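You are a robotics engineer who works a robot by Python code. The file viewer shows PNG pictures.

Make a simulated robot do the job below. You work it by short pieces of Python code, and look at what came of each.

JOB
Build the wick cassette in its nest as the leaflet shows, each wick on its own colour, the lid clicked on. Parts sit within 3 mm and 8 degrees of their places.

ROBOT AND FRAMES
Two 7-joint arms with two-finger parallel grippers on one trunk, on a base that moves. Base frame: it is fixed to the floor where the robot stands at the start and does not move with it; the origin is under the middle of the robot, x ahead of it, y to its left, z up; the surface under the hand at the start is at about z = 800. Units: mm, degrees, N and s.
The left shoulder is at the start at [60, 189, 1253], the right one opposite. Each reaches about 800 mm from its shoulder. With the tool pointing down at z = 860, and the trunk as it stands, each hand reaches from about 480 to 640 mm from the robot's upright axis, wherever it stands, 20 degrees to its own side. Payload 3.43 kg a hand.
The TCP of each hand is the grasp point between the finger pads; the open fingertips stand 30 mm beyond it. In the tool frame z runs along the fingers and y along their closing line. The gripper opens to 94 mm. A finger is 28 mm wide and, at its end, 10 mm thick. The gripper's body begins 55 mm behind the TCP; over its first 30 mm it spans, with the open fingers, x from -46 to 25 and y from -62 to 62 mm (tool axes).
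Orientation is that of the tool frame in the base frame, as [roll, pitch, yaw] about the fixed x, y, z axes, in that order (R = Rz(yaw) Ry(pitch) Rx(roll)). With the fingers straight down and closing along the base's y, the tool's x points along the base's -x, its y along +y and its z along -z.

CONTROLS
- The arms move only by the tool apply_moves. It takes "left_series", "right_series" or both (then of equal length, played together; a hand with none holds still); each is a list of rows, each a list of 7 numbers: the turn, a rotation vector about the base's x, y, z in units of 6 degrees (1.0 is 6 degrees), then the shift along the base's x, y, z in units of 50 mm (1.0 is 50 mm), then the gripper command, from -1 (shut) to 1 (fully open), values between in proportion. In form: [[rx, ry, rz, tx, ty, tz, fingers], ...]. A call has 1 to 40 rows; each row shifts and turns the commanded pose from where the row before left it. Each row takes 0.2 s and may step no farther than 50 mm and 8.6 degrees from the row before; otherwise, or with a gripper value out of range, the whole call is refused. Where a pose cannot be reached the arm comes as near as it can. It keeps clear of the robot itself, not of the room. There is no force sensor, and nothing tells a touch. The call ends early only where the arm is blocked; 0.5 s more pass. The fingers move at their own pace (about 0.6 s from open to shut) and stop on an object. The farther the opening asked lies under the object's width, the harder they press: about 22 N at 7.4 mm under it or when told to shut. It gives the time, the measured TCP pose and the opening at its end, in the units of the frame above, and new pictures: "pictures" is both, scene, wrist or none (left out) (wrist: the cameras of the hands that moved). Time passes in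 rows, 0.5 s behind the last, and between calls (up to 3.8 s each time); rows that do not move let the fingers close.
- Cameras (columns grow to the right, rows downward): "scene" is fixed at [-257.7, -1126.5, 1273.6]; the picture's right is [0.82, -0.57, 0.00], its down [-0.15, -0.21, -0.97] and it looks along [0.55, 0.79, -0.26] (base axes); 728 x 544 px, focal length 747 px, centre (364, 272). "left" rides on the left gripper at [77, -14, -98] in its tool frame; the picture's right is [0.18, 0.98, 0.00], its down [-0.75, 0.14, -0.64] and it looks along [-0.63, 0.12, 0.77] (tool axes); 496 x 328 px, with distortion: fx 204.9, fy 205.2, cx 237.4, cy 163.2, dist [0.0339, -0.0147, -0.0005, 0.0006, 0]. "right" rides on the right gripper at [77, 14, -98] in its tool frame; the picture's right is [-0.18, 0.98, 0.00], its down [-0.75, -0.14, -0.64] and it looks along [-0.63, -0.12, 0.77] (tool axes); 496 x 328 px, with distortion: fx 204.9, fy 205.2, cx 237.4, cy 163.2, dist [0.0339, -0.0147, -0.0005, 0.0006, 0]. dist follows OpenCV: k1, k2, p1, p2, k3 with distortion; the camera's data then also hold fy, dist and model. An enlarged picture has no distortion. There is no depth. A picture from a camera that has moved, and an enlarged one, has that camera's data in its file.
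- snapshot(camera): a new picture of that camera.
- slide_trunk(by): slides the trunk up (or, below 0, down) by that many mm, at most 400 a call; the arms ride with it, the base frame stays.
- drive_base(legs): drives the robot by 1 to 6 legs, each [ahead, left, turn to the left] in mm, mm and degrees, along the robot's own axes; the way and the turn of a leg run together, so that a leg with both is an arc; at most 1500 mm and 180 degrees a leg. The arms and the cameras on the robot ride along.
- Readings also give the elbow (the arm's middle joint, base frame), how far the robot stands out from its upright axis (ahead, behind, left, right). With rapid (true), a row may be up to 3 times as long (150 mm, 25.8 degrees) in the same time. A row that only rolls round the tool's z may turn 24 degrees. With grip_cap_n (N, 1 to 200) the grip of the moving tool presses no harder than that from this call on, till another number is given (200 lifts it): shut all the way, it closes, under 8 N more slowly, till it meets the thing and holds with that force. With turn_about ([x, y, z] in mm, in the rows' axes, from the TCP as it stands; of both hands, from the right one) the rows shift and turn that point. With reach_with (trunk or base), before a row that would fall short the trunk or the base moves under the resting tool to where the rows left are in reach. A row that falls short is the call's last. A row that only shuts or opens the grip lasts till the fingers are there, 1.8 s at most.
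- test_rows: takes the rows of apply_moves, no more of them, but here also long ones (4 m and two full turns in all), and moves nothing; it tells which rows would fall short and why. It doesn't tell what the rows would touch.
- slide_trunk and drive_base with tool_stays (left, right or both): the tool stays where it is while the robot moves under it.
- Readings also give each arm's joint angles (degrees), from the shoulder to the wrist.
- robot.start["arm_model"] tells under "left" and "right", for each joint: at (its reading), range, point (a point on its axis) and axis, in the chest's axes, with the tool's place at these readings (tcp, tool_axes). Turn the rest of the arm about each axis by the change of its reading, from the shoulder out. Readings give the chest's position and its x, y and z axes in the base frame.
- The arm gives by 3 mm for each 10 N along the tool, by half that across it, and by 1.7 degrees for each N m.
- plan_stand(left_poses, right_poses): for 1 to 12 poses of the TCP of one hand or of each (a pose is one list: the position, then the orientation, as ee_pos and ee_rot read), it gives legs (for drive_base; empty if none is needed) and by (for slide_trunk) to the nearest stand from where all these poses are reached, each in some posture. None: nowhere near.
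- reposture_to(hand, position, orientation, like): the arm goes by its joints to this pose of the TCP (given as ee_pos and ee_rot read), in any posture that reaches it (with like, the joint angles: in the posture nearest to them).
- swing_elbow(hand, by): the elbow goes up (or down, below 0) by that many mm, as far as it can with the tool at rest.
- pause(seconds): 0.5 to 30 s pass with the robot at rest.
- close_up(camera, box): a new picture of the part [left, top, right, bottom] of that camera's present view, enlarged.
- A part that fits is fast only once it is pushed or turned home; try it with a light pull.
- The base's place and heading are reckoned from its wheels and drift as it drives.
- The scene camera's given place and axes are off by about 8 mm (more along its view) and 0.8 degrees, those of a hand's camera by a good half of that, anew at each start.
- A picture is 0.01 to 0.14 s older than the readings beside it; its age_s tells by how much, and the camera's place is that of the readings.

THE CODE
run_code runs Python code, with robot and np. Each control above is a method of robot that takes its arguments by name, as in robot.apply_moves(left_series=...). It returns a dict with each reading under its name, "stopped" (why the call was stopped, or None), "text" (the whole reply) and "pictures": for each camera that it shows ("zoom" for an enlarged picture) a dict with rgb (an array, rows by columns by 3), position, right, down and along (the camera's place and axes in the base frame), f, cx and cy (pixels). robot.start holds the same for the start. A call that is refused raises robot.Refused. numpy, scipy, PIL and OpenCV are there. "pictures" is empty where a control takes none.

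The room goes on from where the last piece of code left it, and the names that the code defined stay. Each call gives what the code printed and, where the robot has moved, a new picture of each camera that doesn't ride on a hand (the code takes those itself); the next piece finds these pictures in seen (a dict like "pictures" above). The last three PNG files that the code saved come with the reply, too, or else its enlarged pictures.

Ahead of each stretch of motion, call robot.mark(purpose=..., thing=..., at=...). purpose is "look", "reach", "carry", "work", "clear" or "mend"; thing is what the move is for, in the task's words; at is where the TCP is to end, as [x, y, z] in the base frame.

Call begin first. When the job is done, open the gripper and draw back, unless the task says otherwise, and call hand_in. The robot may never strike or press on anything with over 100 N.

Request:
begin()

```text
The code runs in /workdir/runs/start0.
time_s: 0.0
left_ee_pos: [409.0, -67.3, 1059.5]
left_ee_rot: [179.9, -0.1, -180.0]
left_gripper_width: 93.9
left_joint angles: [-36.3, 34.4, 17.1, 90.0, 0.0, 38.5, 36.3]
left_elbow: [248.9, 47.4, 1454.4]
right_ee_pos: [282.7, -301.0, 1139.5]
right_ee_rot: [179.9, -0.1, -179.9]
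right_gripper_width: 94.1
right_joint angles: [26.8, -1.3, 17.7, 131.2, 0.0, 32.4, -26.8]
right_elbow: [126.1, -222.5, 1554.0]
trunk travel left (down, up): [-825.0, 165.0]
robot x, y, heading: [0.4, -0.6, -0.0]
stands out: [464.0, 230.0, 279.0, 364.0]
chest position: [0.3, -1.3, 1252.8]
chest axes: [[1.0, 0.0, -0.0011], [0.0, 1.0, 0.001], [0.0011, -0.001, 1.0]]
at 0 s; pictures: scene
```

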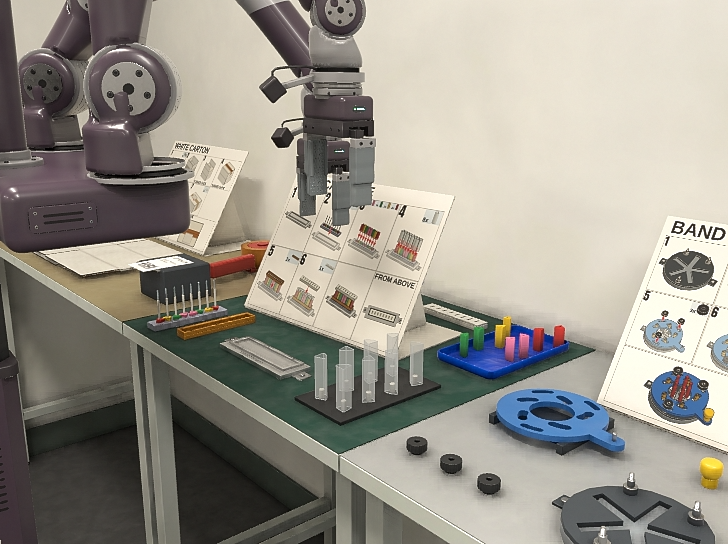

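```python
from PIL import Image
import cv2
def sv(p,name):
    Image.fromarray(p['rgb']).save(name)
print(robot.start.keys())
r=robot.close_up(camera='scene',box=[240,170,460,350]); print(r['text']); sv(r['pictures']['zoom'],'a.png')
r=robot.snapshot(camera='left'); print(r['text']); sv(r['pictures']['left'],'b.png'); L0=r['pictures']['left']
r=robot.snapshot(camera='right'); sv(r['pictures']['right'],'c.png'); R0=r['pictures']['right']
print({k:v for k,v in L0.items() if k!='rgb'})
print(robot.start['arm_model'])
```

```text
dict_keys(['stopped', 'text', 'time_s', 'left_ee_pos', 'left_ee_rot', 'left_gripper_width', 'left_joint angles', 'left_elbow', 'right_ee_pos', 'right_ee_rot', 'right_gripper_width', 'right_joint angles', 'right_elbow', 'trunk travel left (down, up)', 'robot x, y, heading', 'stands out', 'chest position', 'chest axes', 'pictures', 'arm_model'])
3.02 times; it has an f, cx and cy of its own
taken
{'position': array([ 331.3,  -81.4, 1156.8]), 'right': array([-0.1843,  0.9829,  0.0014]), 'down': array([0.7544, 0.1406, 0.6413]), 'along': array([ 0.63  ,  0.1193, -0.7673]), 'f': 204.9, 'cx': 237.4, 'cy': 163.2, 'fy': 205.2, 'dist': array([ 0.0339, -0.0147, -0.0005,  0.0006,  0.    ]), 'model': 'radial', 'age_s': 0.102}
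{'left': {'at': [-36.26, 34.44, 17.05, 90.05, -0.01, 38.46, 36.27], 'range': [[-129.0, 129.0], [-18.0, 155.0], [-26.0, 95.0], [2.0, 147.0], [-164.0, 164.0], [-115.0, 55.0], [-172.0, 172.0]], 'point': [[58.7, 190.0, -99.7], [58.6, 190.1, 0.3], [130.9, 137.2, 131.3], [248.4, 51.0, 203.3], [313.7, 3.1, 157.2], [406.1, -64.7, 13.3], [406.2, -64.8, -56.7]], 'axis': [[-0.0011, 0.001, 1.0], [0.5914, 0.8064, -0.0002], [0.5914, 0.8064, -0.0002], [0.5914, 0.8064, -0.0002], [-0.5024, 0.3686, 0.7821], [0.5915, 0.8063, -0.0001], [-0.0011, 0.0009, 1.0]], 'slides': [False, False, False, False, False, False, False], 'tcp': [406.4, -64.9, -191.7], 'tool_axes': [[-1.0, 0.0, -0.0011], [0.0, 1.0, -0.0009], [0.0011, -0.0009, -1.0]]}, 'right': {'at': [26.83, -1.28, 17.66, 131.18, 0.0, 32.44, -26.83], 'range': [[-129.0, 129.0], [-18.0, 155.0], [-26.0, 95.0], [2.0, 147.0], [-164.0, 164.0], [-115.0, 55.0], [-172.0, 172.0]], 'point': [[58.7, -187.6, -99.3], [58.6, -187.5, 0.7], [55.3, -185.8, 159.4], [124.8, -220.8, 302.0], [192.4, -255.1, 247.7], [280.6, -299.7, 92.6], [280.7, -299.8, 22.6]], 'axis': [[0.0011, -0.001, -1.0], [0.4513, 0.8924, -0.0004], [0.4513, 0.8924, -0.0004], [0.4513, 0.8924, -0.0004], [0.4796, -0.243, -0.8432], [0.4513, 0.8924, -0.0005], [0.0011, -0.001, -1.0]], 'slides': [False, False, False, False, False, False, False], 'tcp': [280.8, -300.0, -112.4], 'tool_axes': [[-1.0, 0.0, -0.0011], [0.0, 1.0, -0.001], [0.0011, -0.001, -1.0]]}}
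at 0 s; pictures: a.png, b.png, c.png
```

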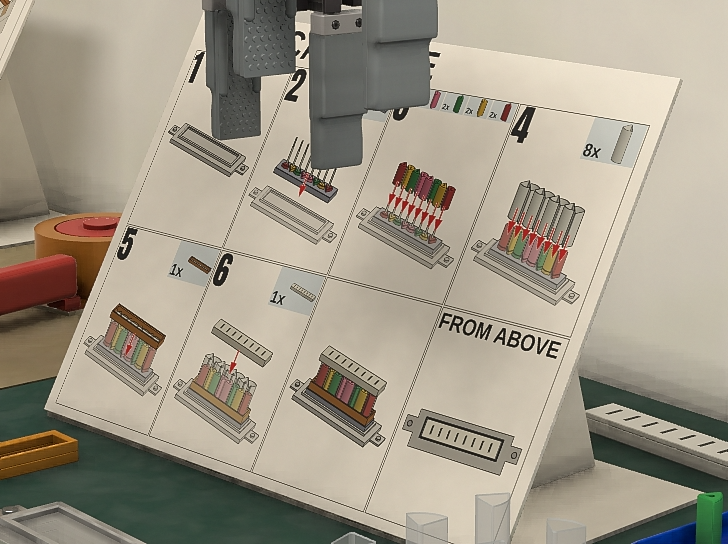

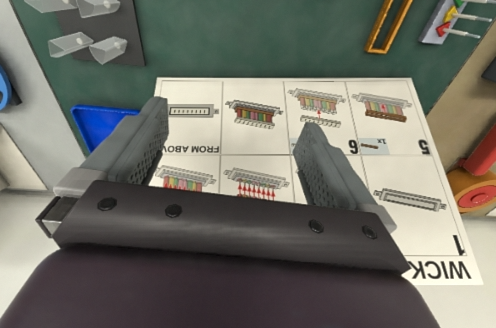

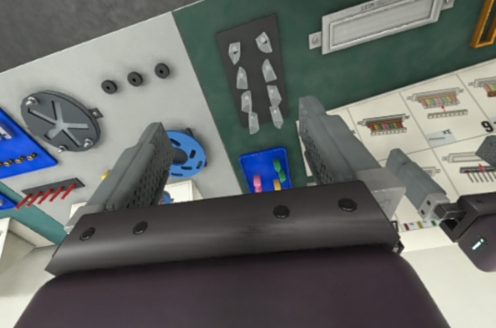

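```python
def zoom(cam,box,name=None):
    r=robot.close_up(camera=cam,box=[int(b) for b in box]); p=r['pictures']['zoom']
    if name: sv(p,name)
    return p
zoom('scene',[280,190,370,260],'a.png')
zoom('scene',[340,195,440,275],'b.png')
zoom('scene',[250,240,370,330],'c.png')
```

```text
at 0 s; pictures: a.png, b.png, c.png
```

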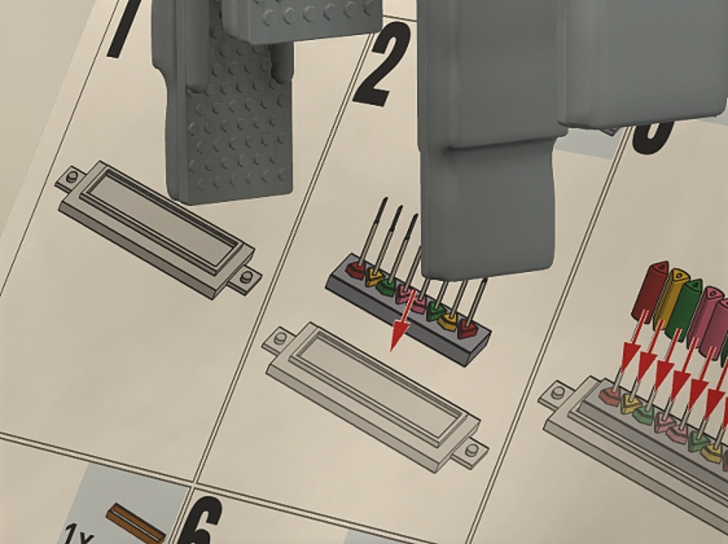

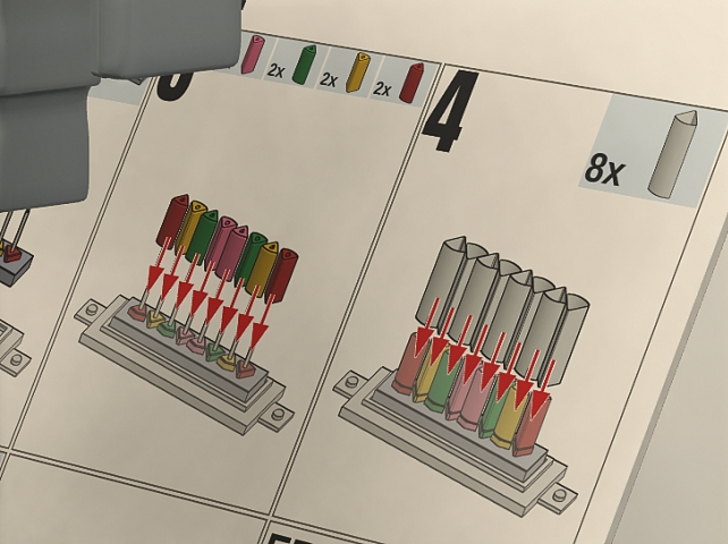

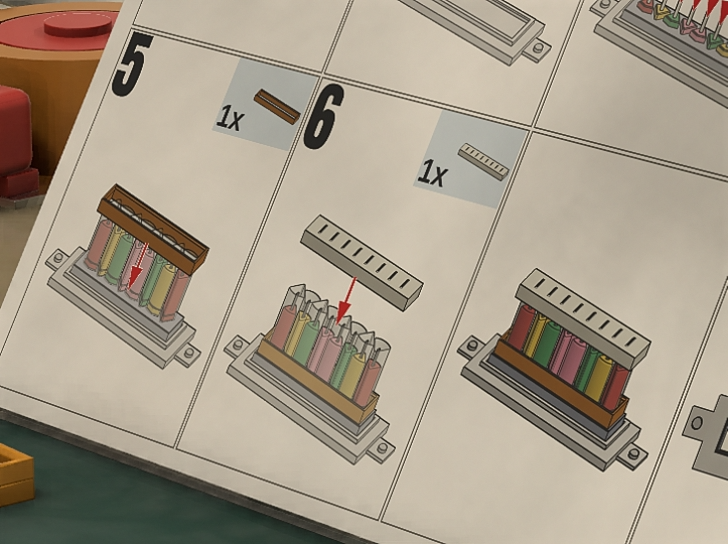

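```python
Zs1=zoom('scene',[140,265,260,355],'a.png')
Zs2=zoom('scene',[290,320,450,440],'b.png')
Zs3=zoom('scene',[415,285,575,405],'c.png')
```

```text
at 0 s; pictures: a.png, b.png, c.png
```

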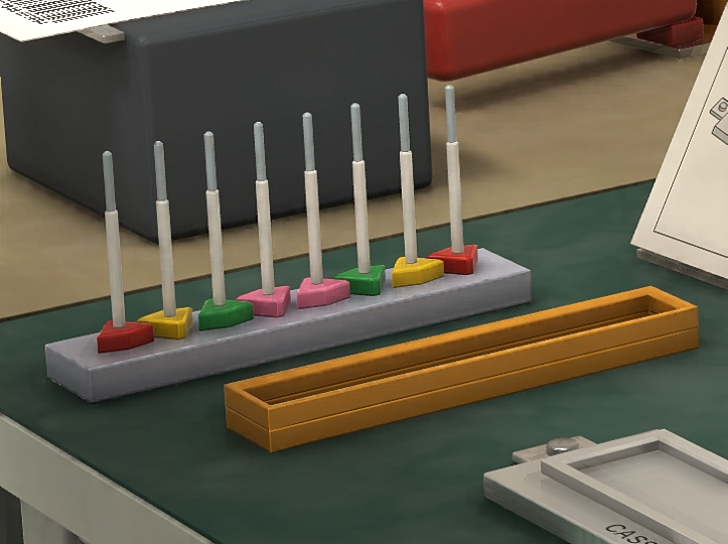

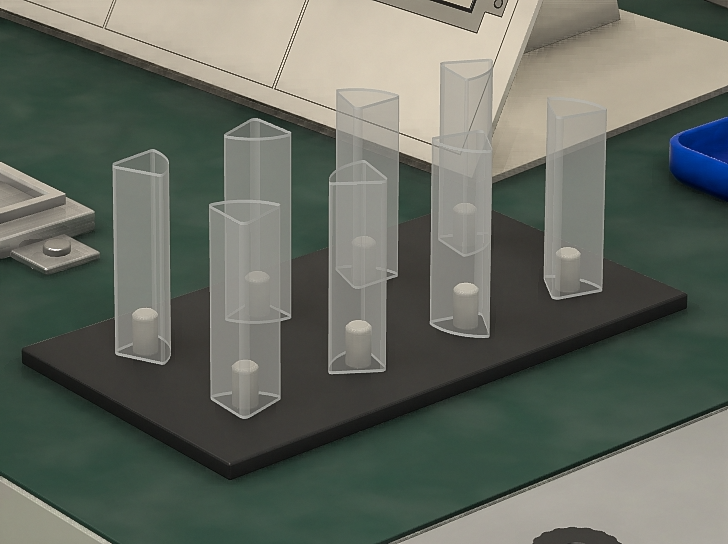

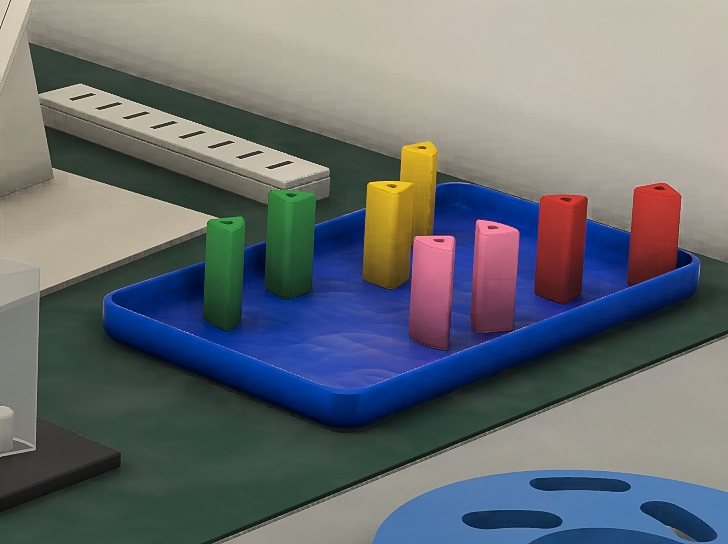

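```python
Zr1=zoom('right',[205,5,325,145],'a.png')
Zr2=zoom('right',[295,0,465,70],'b.png')
Zr3=zoom('right',[225,135,305,200],'c.png')
print({k:v for k,v in Zr1.items() if k!='rgb'}, Zr1['rgb'].shape)
print({k:v for k,v in Zs1.items() if k!='rgb'})
```

```text
{'position': array([ 206.2, -288.4, 1238.1]), 'right': array([1.844e-01, 9.829e-01, 1.000e-04]), 'down': array([ 0.7555, -0.1418,  0.6396]), 'along': array([ 0.6286, -0.1179, -0.7688]), 'f': 483.4, 'cx': 183.5, 'cy': 366.8, 'age_s': 0.112} (324, 496, 3)
{'position': array([ -257.7, -1126.5,  1273.6]), 'right': array([ 0.8213, -0.5706,  0.    ]), 'down': array([-0.1461, -0.2103, -0.9667]), 'along': array([ 0.5515,  0.7939, -0.2561]), 'f': 4517.1, 'cx': 1355.3, 'cy': 42.3, 'age_s': 0.099}
at 0 s; pictures: a.png, b.png, c.png
```

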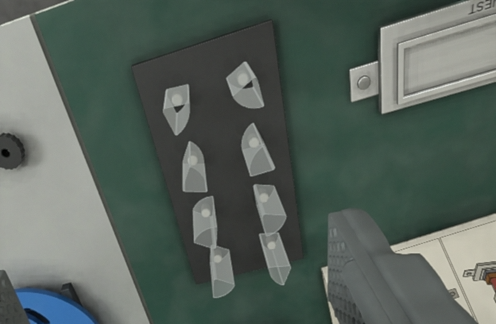

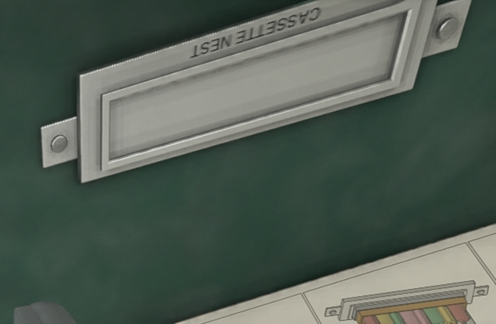

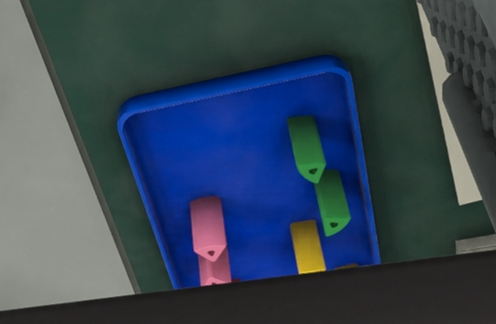

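```python
Zl1=zoom('left',[355,0,496,90],'a.png')
Zl2=zoom('left',[160,75,295,160],'b.png')
Zl3=zoom('left',[280,75,420,160],'c.png')
```

```text
at 0 s; pictures: a.png, b.png, c.png
```

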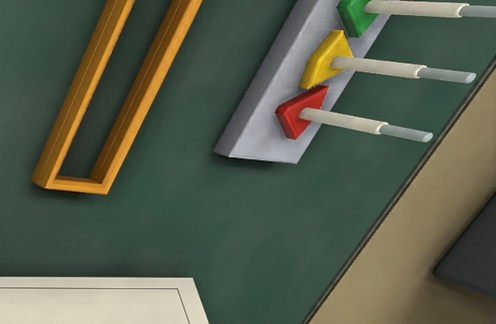

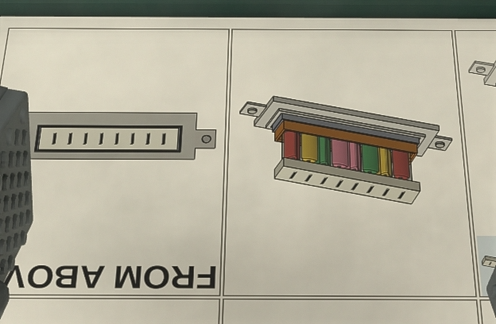

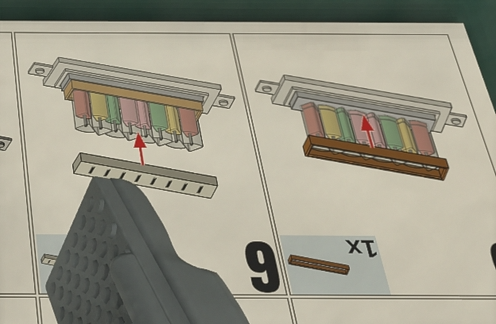

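```python
from scipy.spatial.transform import Rotation as Rot
np.set_printoptions(precision=2,suppress=True,linewidth=150)
def camR(p): return np.stack([p['right'],p['down'],p['along']],1).astype(float)
def ray(p,uv):
    uv=np.asarray(uv,float)
    if 'dist' in p and p['dist'] is not None:
        K=np.array([[p['f'],0,p['cx']],[0,p.get('fy',p['f']),p['cy']],[0,0,1]])
        x,y=cv2.undistortPoints(uv.reshape(1,1,2),K,np.array(p['dist'],float)).ravel()
    else:
        x=(uv[0]-p['cx'])/p['f'];y=(uv[1]-p['cy'])/p['f']
    d=camR(p)@np.array([x,y,1.]); return np.array(p['position'],float),d/np.linalg.norm(d)
def onz(p,uv,z):
    o,d=ray(p,uv); return o+d*(z-o[2])/d[2]
def proj(p,X):
    X=np.asarray(X,float); sh=X.shape[:-1]
    c=(X.reshape(-1,3)-p['position'])@camR(p)
    x=c[:,0]/c[:,2];y=c[:,1]/c[:,2]
    if 'dist' in p and p['dist'] is not None:
        k1,k2,p1,p2,k3=p['dist'];r2=x*x+y*y;s=1+k1*r2+k2*r2*r2+k3*r2**3
        x,y=x*s+2*p1*x*y+p2*(r2+2*x*x),y*s+p1*(r2+2*y*y)+2*p2*x*y
    return np.stack([p['f']*x+p['cx'],p.get('fy',p['f'])*y+p['cy']],1).reshape(sh+(2,))
def tri(*obs):
    A=np.zeros((3,3));b=np.zeros(3);rs=[]
    for p,uv in obs:
        o,d=ray(p,uv);M=np.eye(3)-np.outer(d,d);A+=M;b+=M@o;rs.append((o,M))
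    X=np.linalg.solve(A,b);return X,[round(float(np.linalg.norm(M@(X-o))),2) for o,M in rs]
S0=robot.snapshot(camera='scene')['pictures']['scene']
print('rack corners',tri((Zr1,(133,65)),(Zs2,(230,465))),tri((Zr1,(273,20)),(Zs2,(22,350))))
print('nest screw R',tri((Zr2,(58,143)),(Zs2,(57,245))),'L',tri((Zr2,(448,26)),(Zs1,(562,443))))
print('pin tips',tri((Zl1,(431,136)),(Zs1,(449,87))),tri((Zl1,(474,77)),(Zs1,(403,95))))
print('base corner',tri((Zl1,(297,163)),(Zs1,(481,250))), tri((Zl1,(229,155)),(Zs1,(531,271))))
print('frame corner',tri((Zl1,(107,194)),(Zs1,(652,287))), tri((Zl1,(45,188)),(Zs1,(698,308))))
print('green wick',tri((Zr3,(314,172)),(Zs3,(226,221))),tri((Zr3,(333,224)),(Zs3,(291,193))),'pink',tri((Zr3,(212,253)),(Zs3,(437,240))))
for nm,p,uv,z in [('base bottom',Zs1,(92,401),800),('base bottom',Zs1,(48,378),800),('base bottom',Zs1,(531,301),800),('fr',Zs1,(272,452),800),('fr',Zs1,(227,428),800),('fr',Zs1,(697,347),800),
  ('lid',Zs3,(288,188),815),('lid',Zs3,(329,169),815),('lid',Zs3,(80,84),815),('lid',Zs3,(40,96),815),('leaflet',S0,(245,307),800),('leaflet',S0,(397,361),800),('table',S0,(124,321),800),('table',S0,(339,454),800),('table',S0,(596,349),800)]:
    print(nm,onz(p,uv,z))
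```

```text
rack corners (array([ 254.72, -335.74,  810.01]), [2.17, 2.17]) (array([ 244.98, -228.88,  810.44]), [3.72, 3.72])
nest screw R (array([ 296.26, -163.87,  813.02]), [3.85, 3.85]) L (array([276.8 ,  46.68, 813.21]), [5.71, 5.71])
pin tips (array([316.32, 209.43, 877.88]), [6.55, 6.55]) (array([299.7 , 208.27, 877.8 ]), [6.62, 6.62])
base corner (array([332.4 , 226.12, 815.34]), [6.88, 6.88]) (array([335.39, 194.09, 816.32]), [6.32, 6.32])
frame corner (array([357.94, 150.62, 818.97]), [5.93, 5.93]) (array([360.62, 122.91, 819.06]), [5.94, 5.94])
green wick (array([ 557.5 , -250.51,  853.66]), [1.48, 1.48]) (array([ 596.07, -243.25,  854.42]), [0.71, 0.71]) pink (array([ 607.63, -308.03,  852.62]), [0.86, 0.86])
base bottom [183.66 206.35 800.  ]
base bottom [179.8  235.93 800.  ]
base bottom [340.27 220.69 800.  ]
fr [212.46 129.44 800.  ]
fr [209.23 158.   800.  ]
fr [364.25 145.35 800.  ]
lid [ 678.18 -155.6   815.  ]
lid [ 709.35 -147.38  815.  ]
lid [700.77   5.55 815.  ]
lid [674.24   1.79 815.  ]
leaflet [392.69 248.39 800.  ]
leaflet [ 469.95 -177.77  800.  ]
table [154.63 301.57 800.  ]
table [ 212.92 -392.52  800.  ]
table [ 796.02 -334.18  800.  ]
at 0 s; pictures: none, as the robot has not moved
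```

```python
import time
def Rdown(psi): # psi: turn about base z from the start orientation (camera toward -x)
    return Rot.from_euler('xyz',[180,0,180+psi],degrees=True)
def pose(p,psi): return list(map(float,p))+[180.,0.,float((180+psi+180)%360-180)]
st=robot.start
def test(hand,p,psi,st=None):
    st=st or robot.start
    p0=np.array(st[hand+'_ee_pos']);R0=Rot.from_euler('xyz',st[hand+'_ee_rot'],degrees=True)
    rv=(Rdown(psi)*R0.inv()).as_rotvec(degrees=True)
    row=list(rv/6)+list((np.array(p)-p0)/50)+[1]
    r=robot.test_rows(**{hand+'_series':[row]})
    return r['text']
for h,p,psi in [('left',(260,215,845),5),('left',(287,-58,850),-85),('left',(287,-58,850),95),('left',(287,143,840),5),('right',(287,-58,870),95),('right',(287,-58,870),-85),('right',(280,-310,880),0),('right',(720,-320,870),0),('right',(557,-250,870),0),('right',(690,-75,840),95)]:
    print(h,p,psi,test(h,p,psi))
```

```text
left (260, 215, 845) 5 every row is in reach
left (287, -58, 850) -85 every row is in reach
left (287, -58, 850) 95 every row is in reach
left (287, 143, 840) 5 every row is in reach
right (287, -58, 870) 95 right hand would fall short: row 1 (row 1: the arm would meet the other arm; short by 109.0 mm and 29.0 degrees; the last pose is in reach with the trunk moved by -200.0 mm; with reach_with the robot looks for a place from which the rows are in reach)
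right (287, -58, 870) -85 right hand would fall short: row 1 (row 1: the arm would meet the other arm; short by 108.0 mm and 25.0 degrees; the last pose is in reach with the trunk moved by -200.0 mm; with reach_with the robot looks for a place from which the rows are in reach)
right (280, -310, 880) 0 every row is in reach
right (720, -320, 870) 0 right hand would fall short: row 1 (row 1: joint 6 at its end (1 is at the shoulder); short by 130.0 mm and 0.0 degrees; no clear posture reaches the last pose from here; it does with the base 200.0 mm ahead and 0.0 to the left; with reach_with the robot looks for a place from which the rows are in reach)
right (557, -250, 870) 0 every row is in reach
right (690, -75, 840) 95 right hand would fall short: row 1 (row 1: the arm would meet the other arm; short by 134.0 mm and 23.0 degrees; no clear posture reaches the last pose from here; it does with the base 141.0 mm ahead and 141.0 to the left; with reach_with the robot looks for a place from which the rows are in reach)
at 0 s; pictures: scene
```

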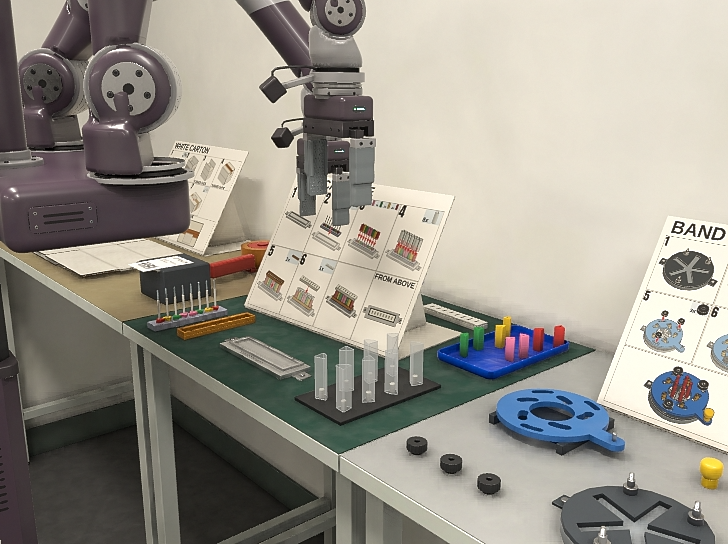

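```python
wk={'g1':(226,221),'g2':(291,193),'y1':(390,185),'y2':(420,146),'p1':(437,240),'p2':(495,226),'r1':(564,198),'r2':(657,187)}
W0={k:onz(Zs3,v,852) for k,v in wk.items()}
for k,v in W0.items(): print(k,v)
sl=[(143,160),(245,209),(259,127),(358,172),(366,96),(463,139),(467,67),(575,104)]
for v in sl: print(onz(Zs2,v,872))
for v in [(145,311),(245,363),(257,274),(358,324),(364,239),(466,286),(465,206),(568,250)]: print('peg',onz(Zs2,v,822))
nestp=[pose((293,-120,880),95),pose((281,3,880),95),pose((293,-120,940),95),pose((281,3,940),95)]
r=robot.plan_stand(right_poses=nestp+[pose((W0['r2'][0],W0['r2'][1],875),0),pose((W0['y2'][0],W0['y2'][1],875),0),pose((W0['r2'][0],W0['r2'][1],950),0)]);print(r['text'])
r=robot.plan_stand(right_poses=nestp+[pose((690,-75,840),95),pose((690,-75,950),95)]);print(r['text'])
r=robot.plan_stand(left_poses=nestp+[pose((690,-75,840),95),pose((690,-75,950),95)]);print(r['text'])
r=robot.plan_stand(right_poses=nestp+[pose((280,-310,880),0),pose((280,-250,880),0)]);print(r['text'])
zoom('scene',[0,0,300,300],'a.png');zoom('scene',[0,250,400,544],'b.png')
```

```text
g1 [ 557.91 -248.41  852.  ]
g2 [ 599.59 -238.86  852.  ]
y1 [ 637.11 -253.58  852.  ]
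y2 [ 680.77 -226.23  852.  ]
p1 [ 607.12 -307.7   852.  ]
p2 [ 635.68 -309.13  852.  ]
r1 [ 680.31 -301.95  852.  ]
r2 [ 719.08 -313.38  852.  ]
[ 281.19 -240.07  872.  ]
[ 285.29 -294.37  872.  ]
[ 328.99 -236.33  872.  ]
[ 332.6  -288.74  872.  ]
[ 375.7  -232.26  872.  ]
[ 378.29 -284.25  872.  ]
[ 421.88 -228.43  872.  ]
[ 429.64 -279.34  872.  ]
peg [ 277.43 -246.03  822.  ]
peg [ 282.16 -298.49  822.  ]
peg [ 324.44 -241.45  822.  ]
peg [ 328.77 -294.32  822.  ]
peg [ 371.57 -237.1   822.  ]
peg [ 376.1  -289.63  822.  ]
peg [ 418.32 -232.8   822.  ]
peg [ 423.28 -284.89  822.  ]
legs: [[0.0, -375.0, 0.0], [0.0, 0.0, 90.0]]
by: -100.0
legs: None
by: None
legs: [[300.0, -675.0, 0.0]]
by: -100.0
legs: [[75.0, 0.0, 0.0]]
by: 0.0
at 0 s; pictures: scene, a.png, b.png
```

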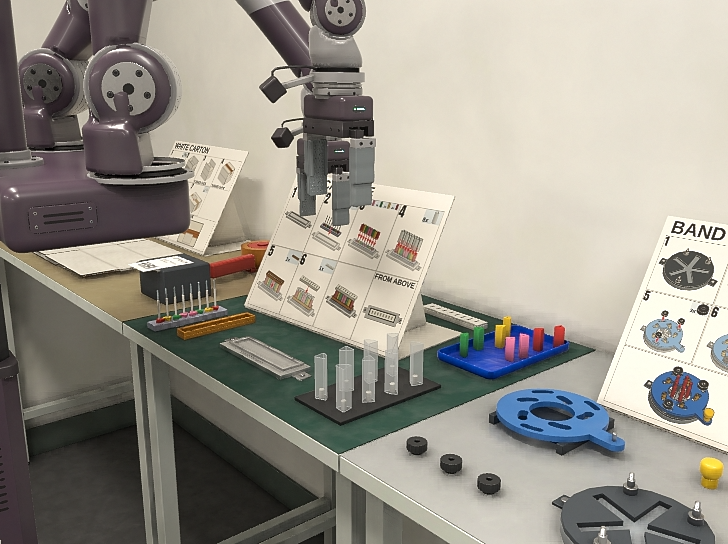

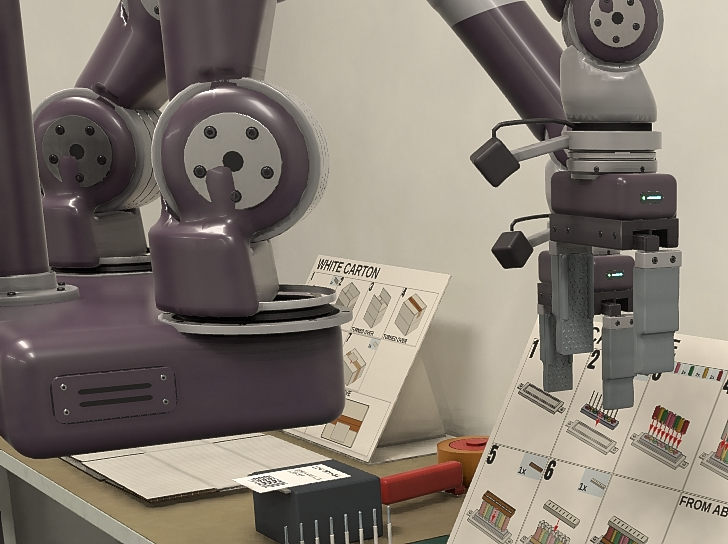

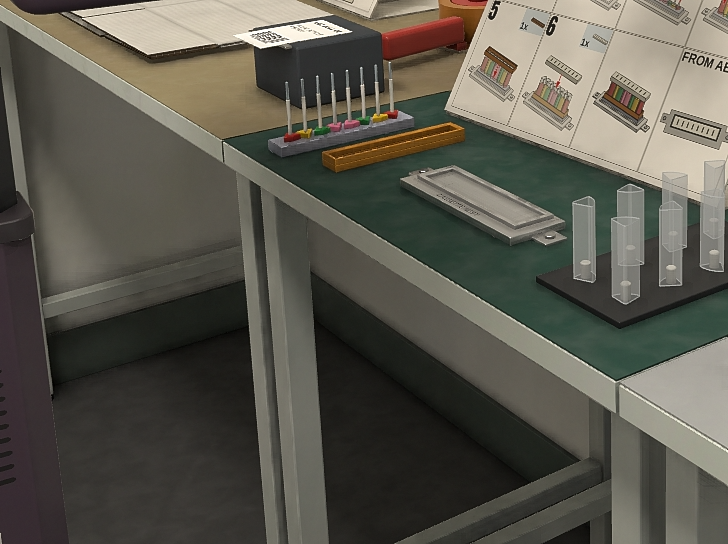

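```python
t=time.time()
for z in (870,950):
  for psi in (-90,90):
    print('z',z,'psi',psi)
    for y in (-60,0,60,120,190):
        s=''
        for x in (130,150,170,190,210,230):
            tx=test('left',(x,y,z),psi)
            s+=(' ok ' if 'every row' in tx else ' -- ')
            if 'every row' not in tx: last=tx
        print(y,s)
    print(last)
print(time.time()-t)
```

```text
z 870 psi -90
-60  --  --  --  --  ok  ok 
0  --  --  --  --  ok  ok 
60  --  --  --  --  ok  ok 
120  --  --  --  --  ok  ok 
190  --  --  --  --  ok  ok 
left hand would fall short: row 1 (row 1: the arm would meet the robot's body; short by 13.0 mm and 3.0 degrees; the last pose is in reach with the trunk moved by 50.0 mm; with reach_with the robot looks for a place from which the rows are in reach)
z 870 psi 90
-60  --  --  --  --  ok  ok 
0  --  --  --  --  ok  ok 
60  --  --  --  --  ok  ok 
120  --  --  --  --  ok  ok 
190  --  --  --  --  ok  ok 
left hand would fall short: row 1 (row 1: the arm would meet the robot's body; short by 15.0 mm and 3.0 degrees; the last pose is in reach with the trunk moved by 50.0 mm; with reach_with the robot looks for a place from which the rows are in reach)
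z 950 psi -90
-60  --  --  --  --  ok  ok 
0  --  --  --  --  ok  ok 
60  --  --  --  --  ok  ok 
120  --  --  --  --  ok  ok 
190  --  --  --  --  ok  ok 
left hand would fall short: row 1 (row 1: the arm would meet the robot's body; short by 38.0 mm and 9.0 degrees; the last pose is in reach with the trunk moved by 150.0 mm; with reach_with the robot looks for a place from which the rows are in reach)
z 950 psi 90
-60  --  --  --  --  ok  ok 
0  --  --  --  --  ok  ok 
60  --  --  --  --  ok  ok 
120  --  --  --  --  ok  ok 
190  --  --  --  --  ok  ok 
left hand would fall short: row 1 (row 1: the arm would meet the robot's body; short by 39.0 mm and 10.0 degrees; the last pose is in reach with the trunk moved by 150.0 mm; with reach_with the robot looks for a place from which the rows are in reach)
34.837403297424316
at 0 s; pictures: scene
```

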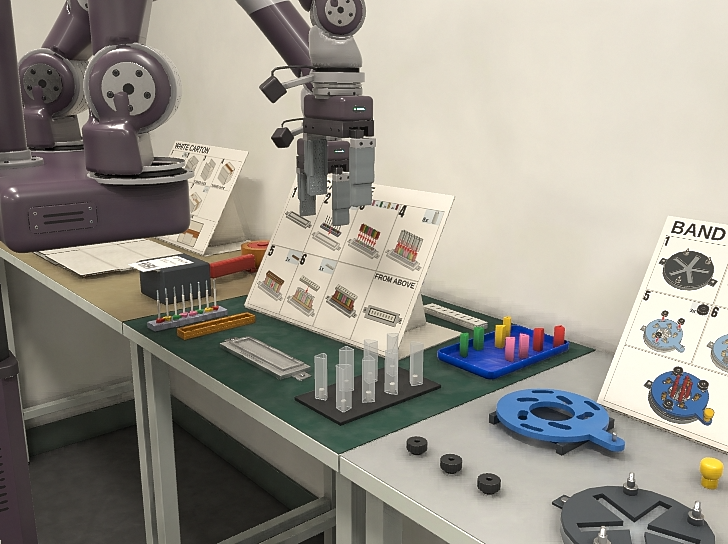

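```python
import pickle,os
STATE=dict(robot.start)
def Rtool(st,h): return Rot.from_euler('xyz',st[h+'_ee_rot'],degrees=True).as_matrix()
def mosaic(cam,box=None,zf=4.0):
    """one undistorted picture built of enlarged tiles; box in plain pixels"""
    Wd,Ht=(728,544) if cam=='scene' else (496,328)
    box=box or [0,0,Wd,Ht]
    tw,th=int(Wd/zf),int(Ht/zf)
    nx=max(1,int(np.ceil((box[2]-box[0]-6)/(tw-6))));ny=max(1,int(np.ceil((box[3]-box[1]-6)/(th-6))))
    xs=np.linspace(box[0],box[2]-tw,nx) if nx>1 else [(box[0]+box[2]-tw)/2]
    ys=np.linspace(box[1],box[3]-th,ny) if ny>1 else [(box[1]+box[3]-th)/2]
    T=[]
    for y in ys:
        for x in xs:
            x=int(np.clip(round(x),0,Wd-tw));y=int(np.clip(round(y),0,Ht-th))
            T.append(zoom(cam,[x,y,x+tw,y+th]))
    f=float(np.median([t['f'] for t in T]))
    ex=np.array([[(-t['cx'])/t['f'],(-t['cy'])/t['f'],(t['rgb'].shape[1]-1-t['cx'])/t['f'],(t['rgb'].shape[0]-1-t['cy'])/t['f']] for t in T])
    cx=-ex[:,0].min()*f;cy=-ex[:,1].min()*f;w=int(ex[:,2].max()*f+cx)+1;h=int(ex[:,3].max()*f+cy)+1
    acc=np.zeros((h,w,3),np.float32);ws=np.zeros((h,w),np.float32)
    for t in T:
        s=f/t['f'];M=np.array([[s,0,cx-s*t['cx']],[0,s,cy-s*t['cy']]])
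        hh,ww=t['rgb'].shape[:2]
        wt=np.minimum.outer(np.minimum(np.arange(hh)+.1,hh-.9-np.arange(hh)),np.minimum(np.arange(ww)+.1,ww-.9-np.arange(ww))).clip(0,15).astype(np.float32)
        wi=cv2.warpAffine(wt,M,(w,h));acc+=cv2.warpAffine(t['rgb'].astype(np.float32),M,(w,h),flags=cv2.INTER_CUBIC,borderMode=cv2.BORDER_REPLICATE)*wi[...,None];ws+=wi
    p={k:(np.array(T[0][k],float)) for k in ('position','right','down','along')}
    p.update(rgb=(acc/np.maximum(ws,1e-6)[...,None]).clip(0,255).astype(np.uint8),f=f,cx=cx,cy=cy,cam=cam,n=len(T))
    if cam!='scene':
        p['tp']=np.array(STATE[cam+'_ee_pos'],float);p['tR']=Rtool(STATE,cam);p['w']=STATE[cam+'_gripper_width']
    return p
V={}
t=time.time()
V['L0']=mosaic('left',[0,0,496,240],4);print(time.time()-t,V['L0']['n'],V['L0']['rgb'].shape)
V['R0']=mosaic('right',[60,0,496,200],5);print(time.time()-t,V['R0']['rgb'].shape)
V['S0']=mosaic('scene',[120,100,610,470],6);print(time.time()-t,V['S0']['rgb'].shape)
sv(V['L0'],'a.png');sv(V['R0'],'b.png');sv(V['S0'],'c.png')
```

```text
11.900125980377197 20 (951, 1969, 3)
24.766716957092285 (1000, 2181, 3)
64.66096544265747 (2228, 2948, 3)
at 0 s; pictures: a.png
```

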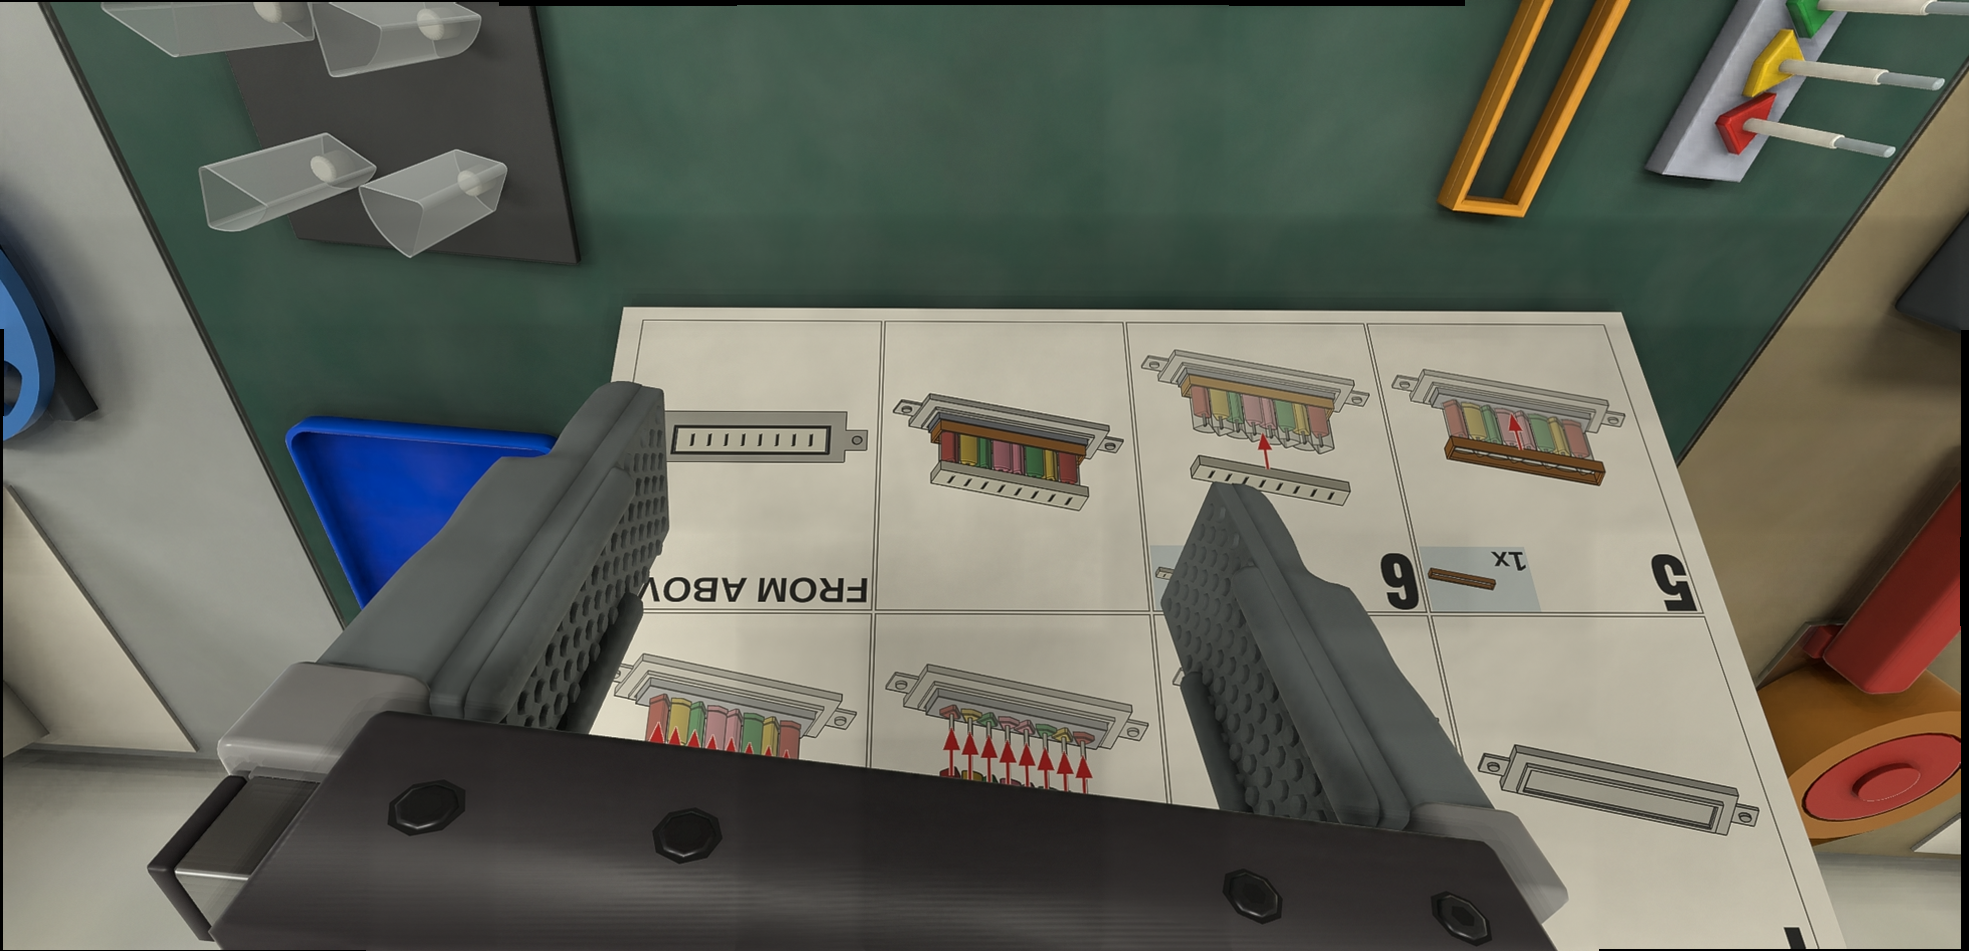

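```python
CMD={h:dict(p=np.array(STATE[h+'_ee_pos'],float),R=Rot.from_euler('xyz',STATE[h+'_ee_rot'],degrees=True),w=94.) for h in ('left','right')}
def gcmd(w): return float(np.clip(2*w/94-1,-1,1))
def psi_of(R):
    M=R.as_matrix() if hasattr(R,'as_matrix') else R
    return float(np.degrees(np.arctan2(-M[1,0],-M[0,0])))
def plan_rows(h,wps,v=45.,om=8.0,ease=True):
    """wps: list of (pos, psi (unwrapped, deg), opening[, speed]); flowing path"""
    c=CMD[h]; ps0=c.get('psi',psi_of(c['R']))
    P=[np.r_[c['p'],ps0,c['w']]];Tm=[0.]
    for wp in wps:
        q=np.r_[np.array(wp[0],float),wp[1],wp[2]];vv=wp[3] if len(wp)>3 else v
        dt=max(np.linalg.norm(q[:3]-P[-1][:3])/vv,abs(q[3]-P[-1][3])/om,1e-3)
        P.append(q);Tm.append(Tm[-1]+dt)
    P=np.array(P);T=Tm[-1]
    n=int(np.ceil(T+(1.0 if ease and T>1.5 else 0)))
    wts=np.ones(n)
    if ease and n>=3: wts[0]=wts[-1]=0.5
    s=np.cumsum(wts)/wts.sum()*T
    Q=np.stack([np.interp(s,Tm,P[:,i]) for i in range(5)],1)
    rows=[];pp=c['p'];RR=c['R']
    for q in Q:
        Rn=Rdown(q[3]);rv=(Rn*RR.inv()).as_rotvec(degrees=True)
        rows.append([float(a) for a in np.r_[rv/6,(q[:3]-pp)/50,gcmd(q[4])]]);pp=q[:3];RR=Rn
    return rows,dict(p=pp.copy(),R=RR,w=float(Q[-1,4]),psi=float(Q[-1,3]))
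LOG=[]
def upd(r):
    STATE.update({k:v for k,v in r.items() if k not in('pictures','text')})
def report(hs):
    for h in hs:
        c=CMD[h];dR=(Rot.from_matrix(Rtool(STATE,h))*c['R'].inv()).as_rotvec(degrees=True)
        print(h,'cmd',c['p'],round(c.get('psi',0),2),'meas-cmd',np.array(STATE[h+'_ee_pos'])-c['p'],'rot',dR,'w',STATE[h+'_gripper_width'],'j',STATE[h+'_joint angles'])
    print('t',STATE['time_s'],'stopped',STATE['stopped'],'chest',STATE['chest position'],'out',STATE['stands out'])
def go(left=None,right=None,check=True,hold=0,**kw):
    pl={};ex={k:kw.pop(k) for k in ('grip_cap_n','reach_with') if k in kw}
    for h,w in (('left',left),('right',right)):
        if w is not None: pl[h]=plan_rows(h,w,**kw)
    n=max(len(a[0]) for a in pl.values())+hold
    ser={h+'_series':a[0]+[[0,0,0,0,0,0,a[0][-1][6]]]*(n-len(a[0])) for h,a in pl.items()}
    if check and 'reach_with' not in ex:
        tx=robot.test_rows(**ser)['text']
        if 'every row is in reach' not in tx: raise RuntimeError(tx)
    r=robot.apply_moves(**ser,**ex);upd(r)
    for h,a in pl.items(): CMD[h]=a[1]
    LOG.append((dict(CMD),dict(STATE)))
    report(pl.keys());
    if r['stopped']: print(r['text'])
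    return r
def crop(p,box,scale=1.0):
    x0,y0,x1,y1=[int(round(b)) for b in box]
    M=np.array([[scale,0,-x0*scale],[0,scale,-y0*scale]],float)
    src=p['rgb'] if scale>=0.8 else cv2.GaussianBlur(p['rgb'],(0,0),0.4/scale)
    q=dict(p);q['rgb']=cv2.warpAffine(src,M,(int((x1-x0)*scale),int((y1-y0)*scale)),flags=cv2.INTER_CUBIC)
    q['f']=p['f']*scale;q['cx']=(p['cx']-x0)*scale;q['cy']=(p['cy']-y0)*scale;return q
robot.mark(purpose='reach',thing='pin base of the wick cassette',at=[262,213,930])
r=go(left=[((262,213,930),5,56)])
print(r['text'])
V['L1']=mosaic('left',[60,0,420,200],4);sv(V['L1'],'a.png')
```

```text
left cmd [262. 213. 930.] 5.0 meas-cmd [-1.   0.6  2.2] rot [-0.3  -0.03 -0.2 ] w 56.1 j [7.6, 25.6, 47.8, 120.1, -1.2, -13.5, -1.6]
t 2.8 stopped None chest [1.2, 0.9, 1251.8] out [352.0, 230.0, 270.0, 363.0]
time_s: 2.8
left_ee_pos: [261.0, 213.6, 932.2]
left_ee_rot: [-179.7, 0.0, -175.2]
left_gripper_width: 56.1
left_joint angles: [7.6, 25.6, 47.8, 120.1, -1.2, -13.5, -1.6]
left_elbow: [287.8, 216.9, 1408.5]
right_ee_pos: [283.5, -301.2, 1140.1]
right_ee_rot: [179.9, -0.1, -179.9]
right_gripper_width: 94.1
right_joint angles: [26.9, -1.2, 17.6, 131.1, 0.0, 32.6, -26.9]
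right_elbow: [124.1, -221.7, 1555.7]
left joints allow a turn about the tool's z of: [170.0, -170.0]
trunk travel left (down, up): [-825.0, 165.0]
robot x, y, heading: [0.4, -0.6, -0.0]
stands out: [352.0, 230.0, 270.0, 363.0]
chest position: [1.2, 0.9, 1251.8]
chest axes: [[1.0, 0.0001, -0.0008], [-0.0001, 1.0, 0.0], [0.0008, 0.0, 1.0]]
at 3 s; pictures: scene, a.png
```

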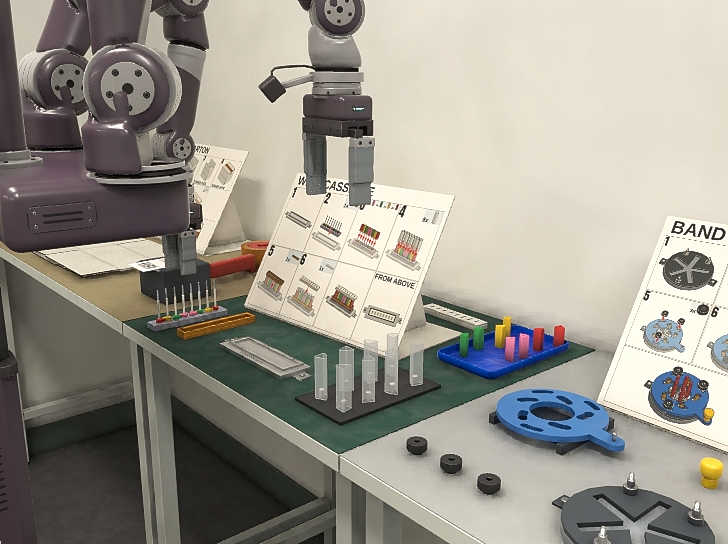

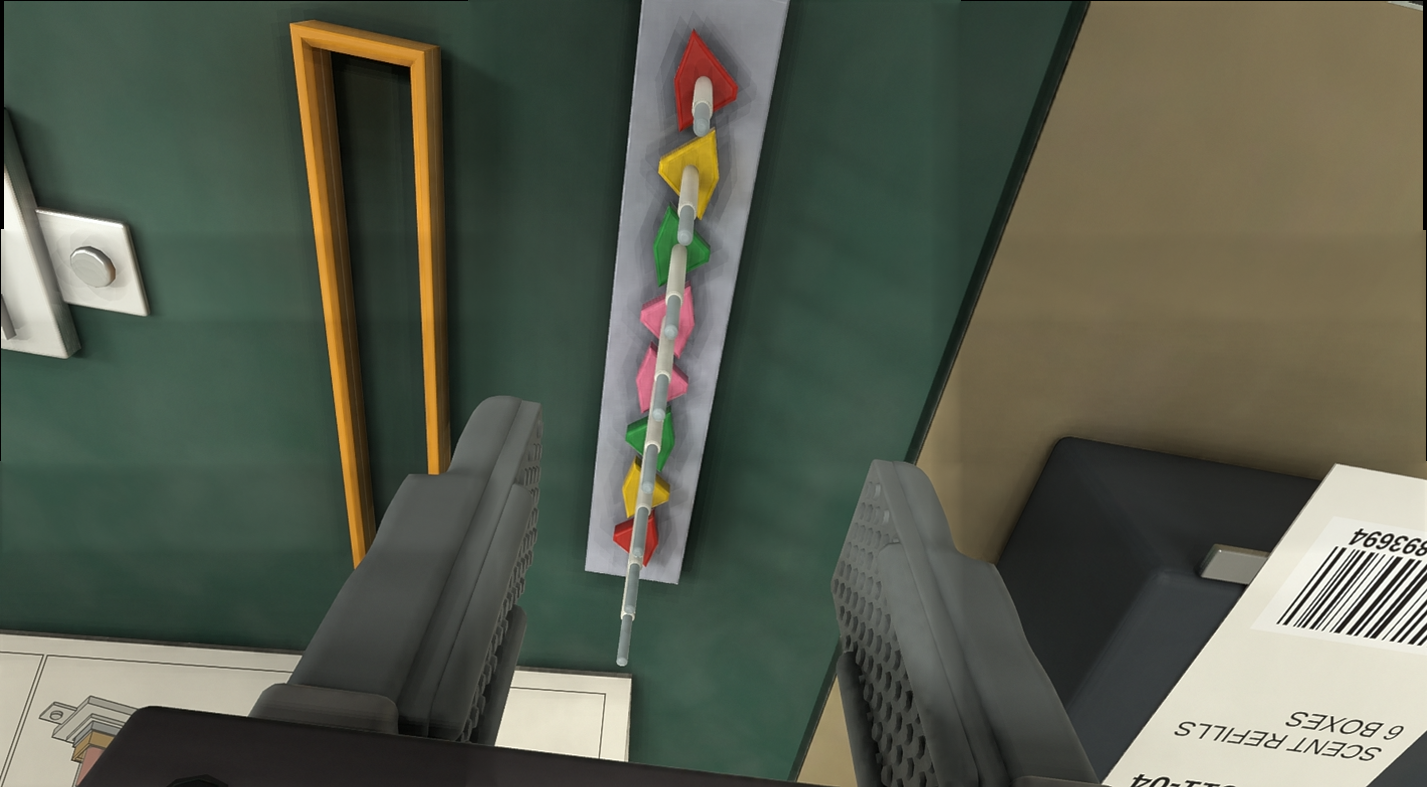

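```python
V['L1']=mosaic('left',[0,0,440,200],5)
def ortho(p,c,z,size,res=8,ang=0):
    """top view: picture up = +x (turned by ang), left = +y"""
    w,h=int(size[1]*res),int(size[0]*res)
    u,v=np.meshgrid(np.arange(w),np.arange(h));a=(h/2-v)/res;b=(w/2-u)/res
    ca,sa=np.cos(np.radians(ang)),np.sin(np.radians(ang))
    X=np.stack([c[0]+a*ca-b*sa,c[1]+a*sa+b*ca,np.full(a.shape,float(z))],-1)
    m=proj(p,X).astype(np.float32)
    return cv2.remap(p['rgb'],m[...,0],m[...,1],cv2.INTER_CUBIC)
o=ortho(V['L1'],(260,213),817,(50,170),res=9,ang=95);Image.fromarray(o).save('a.png')
print(V['L1']['position'],V['L1']['tp']+V['L1']['tR']@np.array([77,-14,-98]),V['L1']['tR'].T@(V['L1']['position']-V['L1']['tp']),V['L1']['tR'].T@camR(V['L1']))
print(V['L0']['tR'].T@(V['L0']['position']-V['L0']['tp']),V['L0']['tR'].T@camR(V['L0']))
V['S1']=mosaic('scene',[130,200,330,390],6)
sv(V['S1'],'b.png');print(V['S1']['rgb'].shape)
```

```text
[ 185.4  194.1 1028.9] [ 185.4   193.72 1030.27] [ 76.97 -13.61 -96.63] [[ 0.19 -0.75 -0.63]
 [ 0.98  0.14  0.12]
 [-0.   -0.64  0.77]]
[ 77.87 -13.93 -97.19] [[ 0.18 -0.75 -0.63]
 [ 0.98  0.14  0.12]
 [ 0.   -0.64  0.77]]
(1145, 1203, 3)
at 3 s; pictures: a.png, b.png
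```

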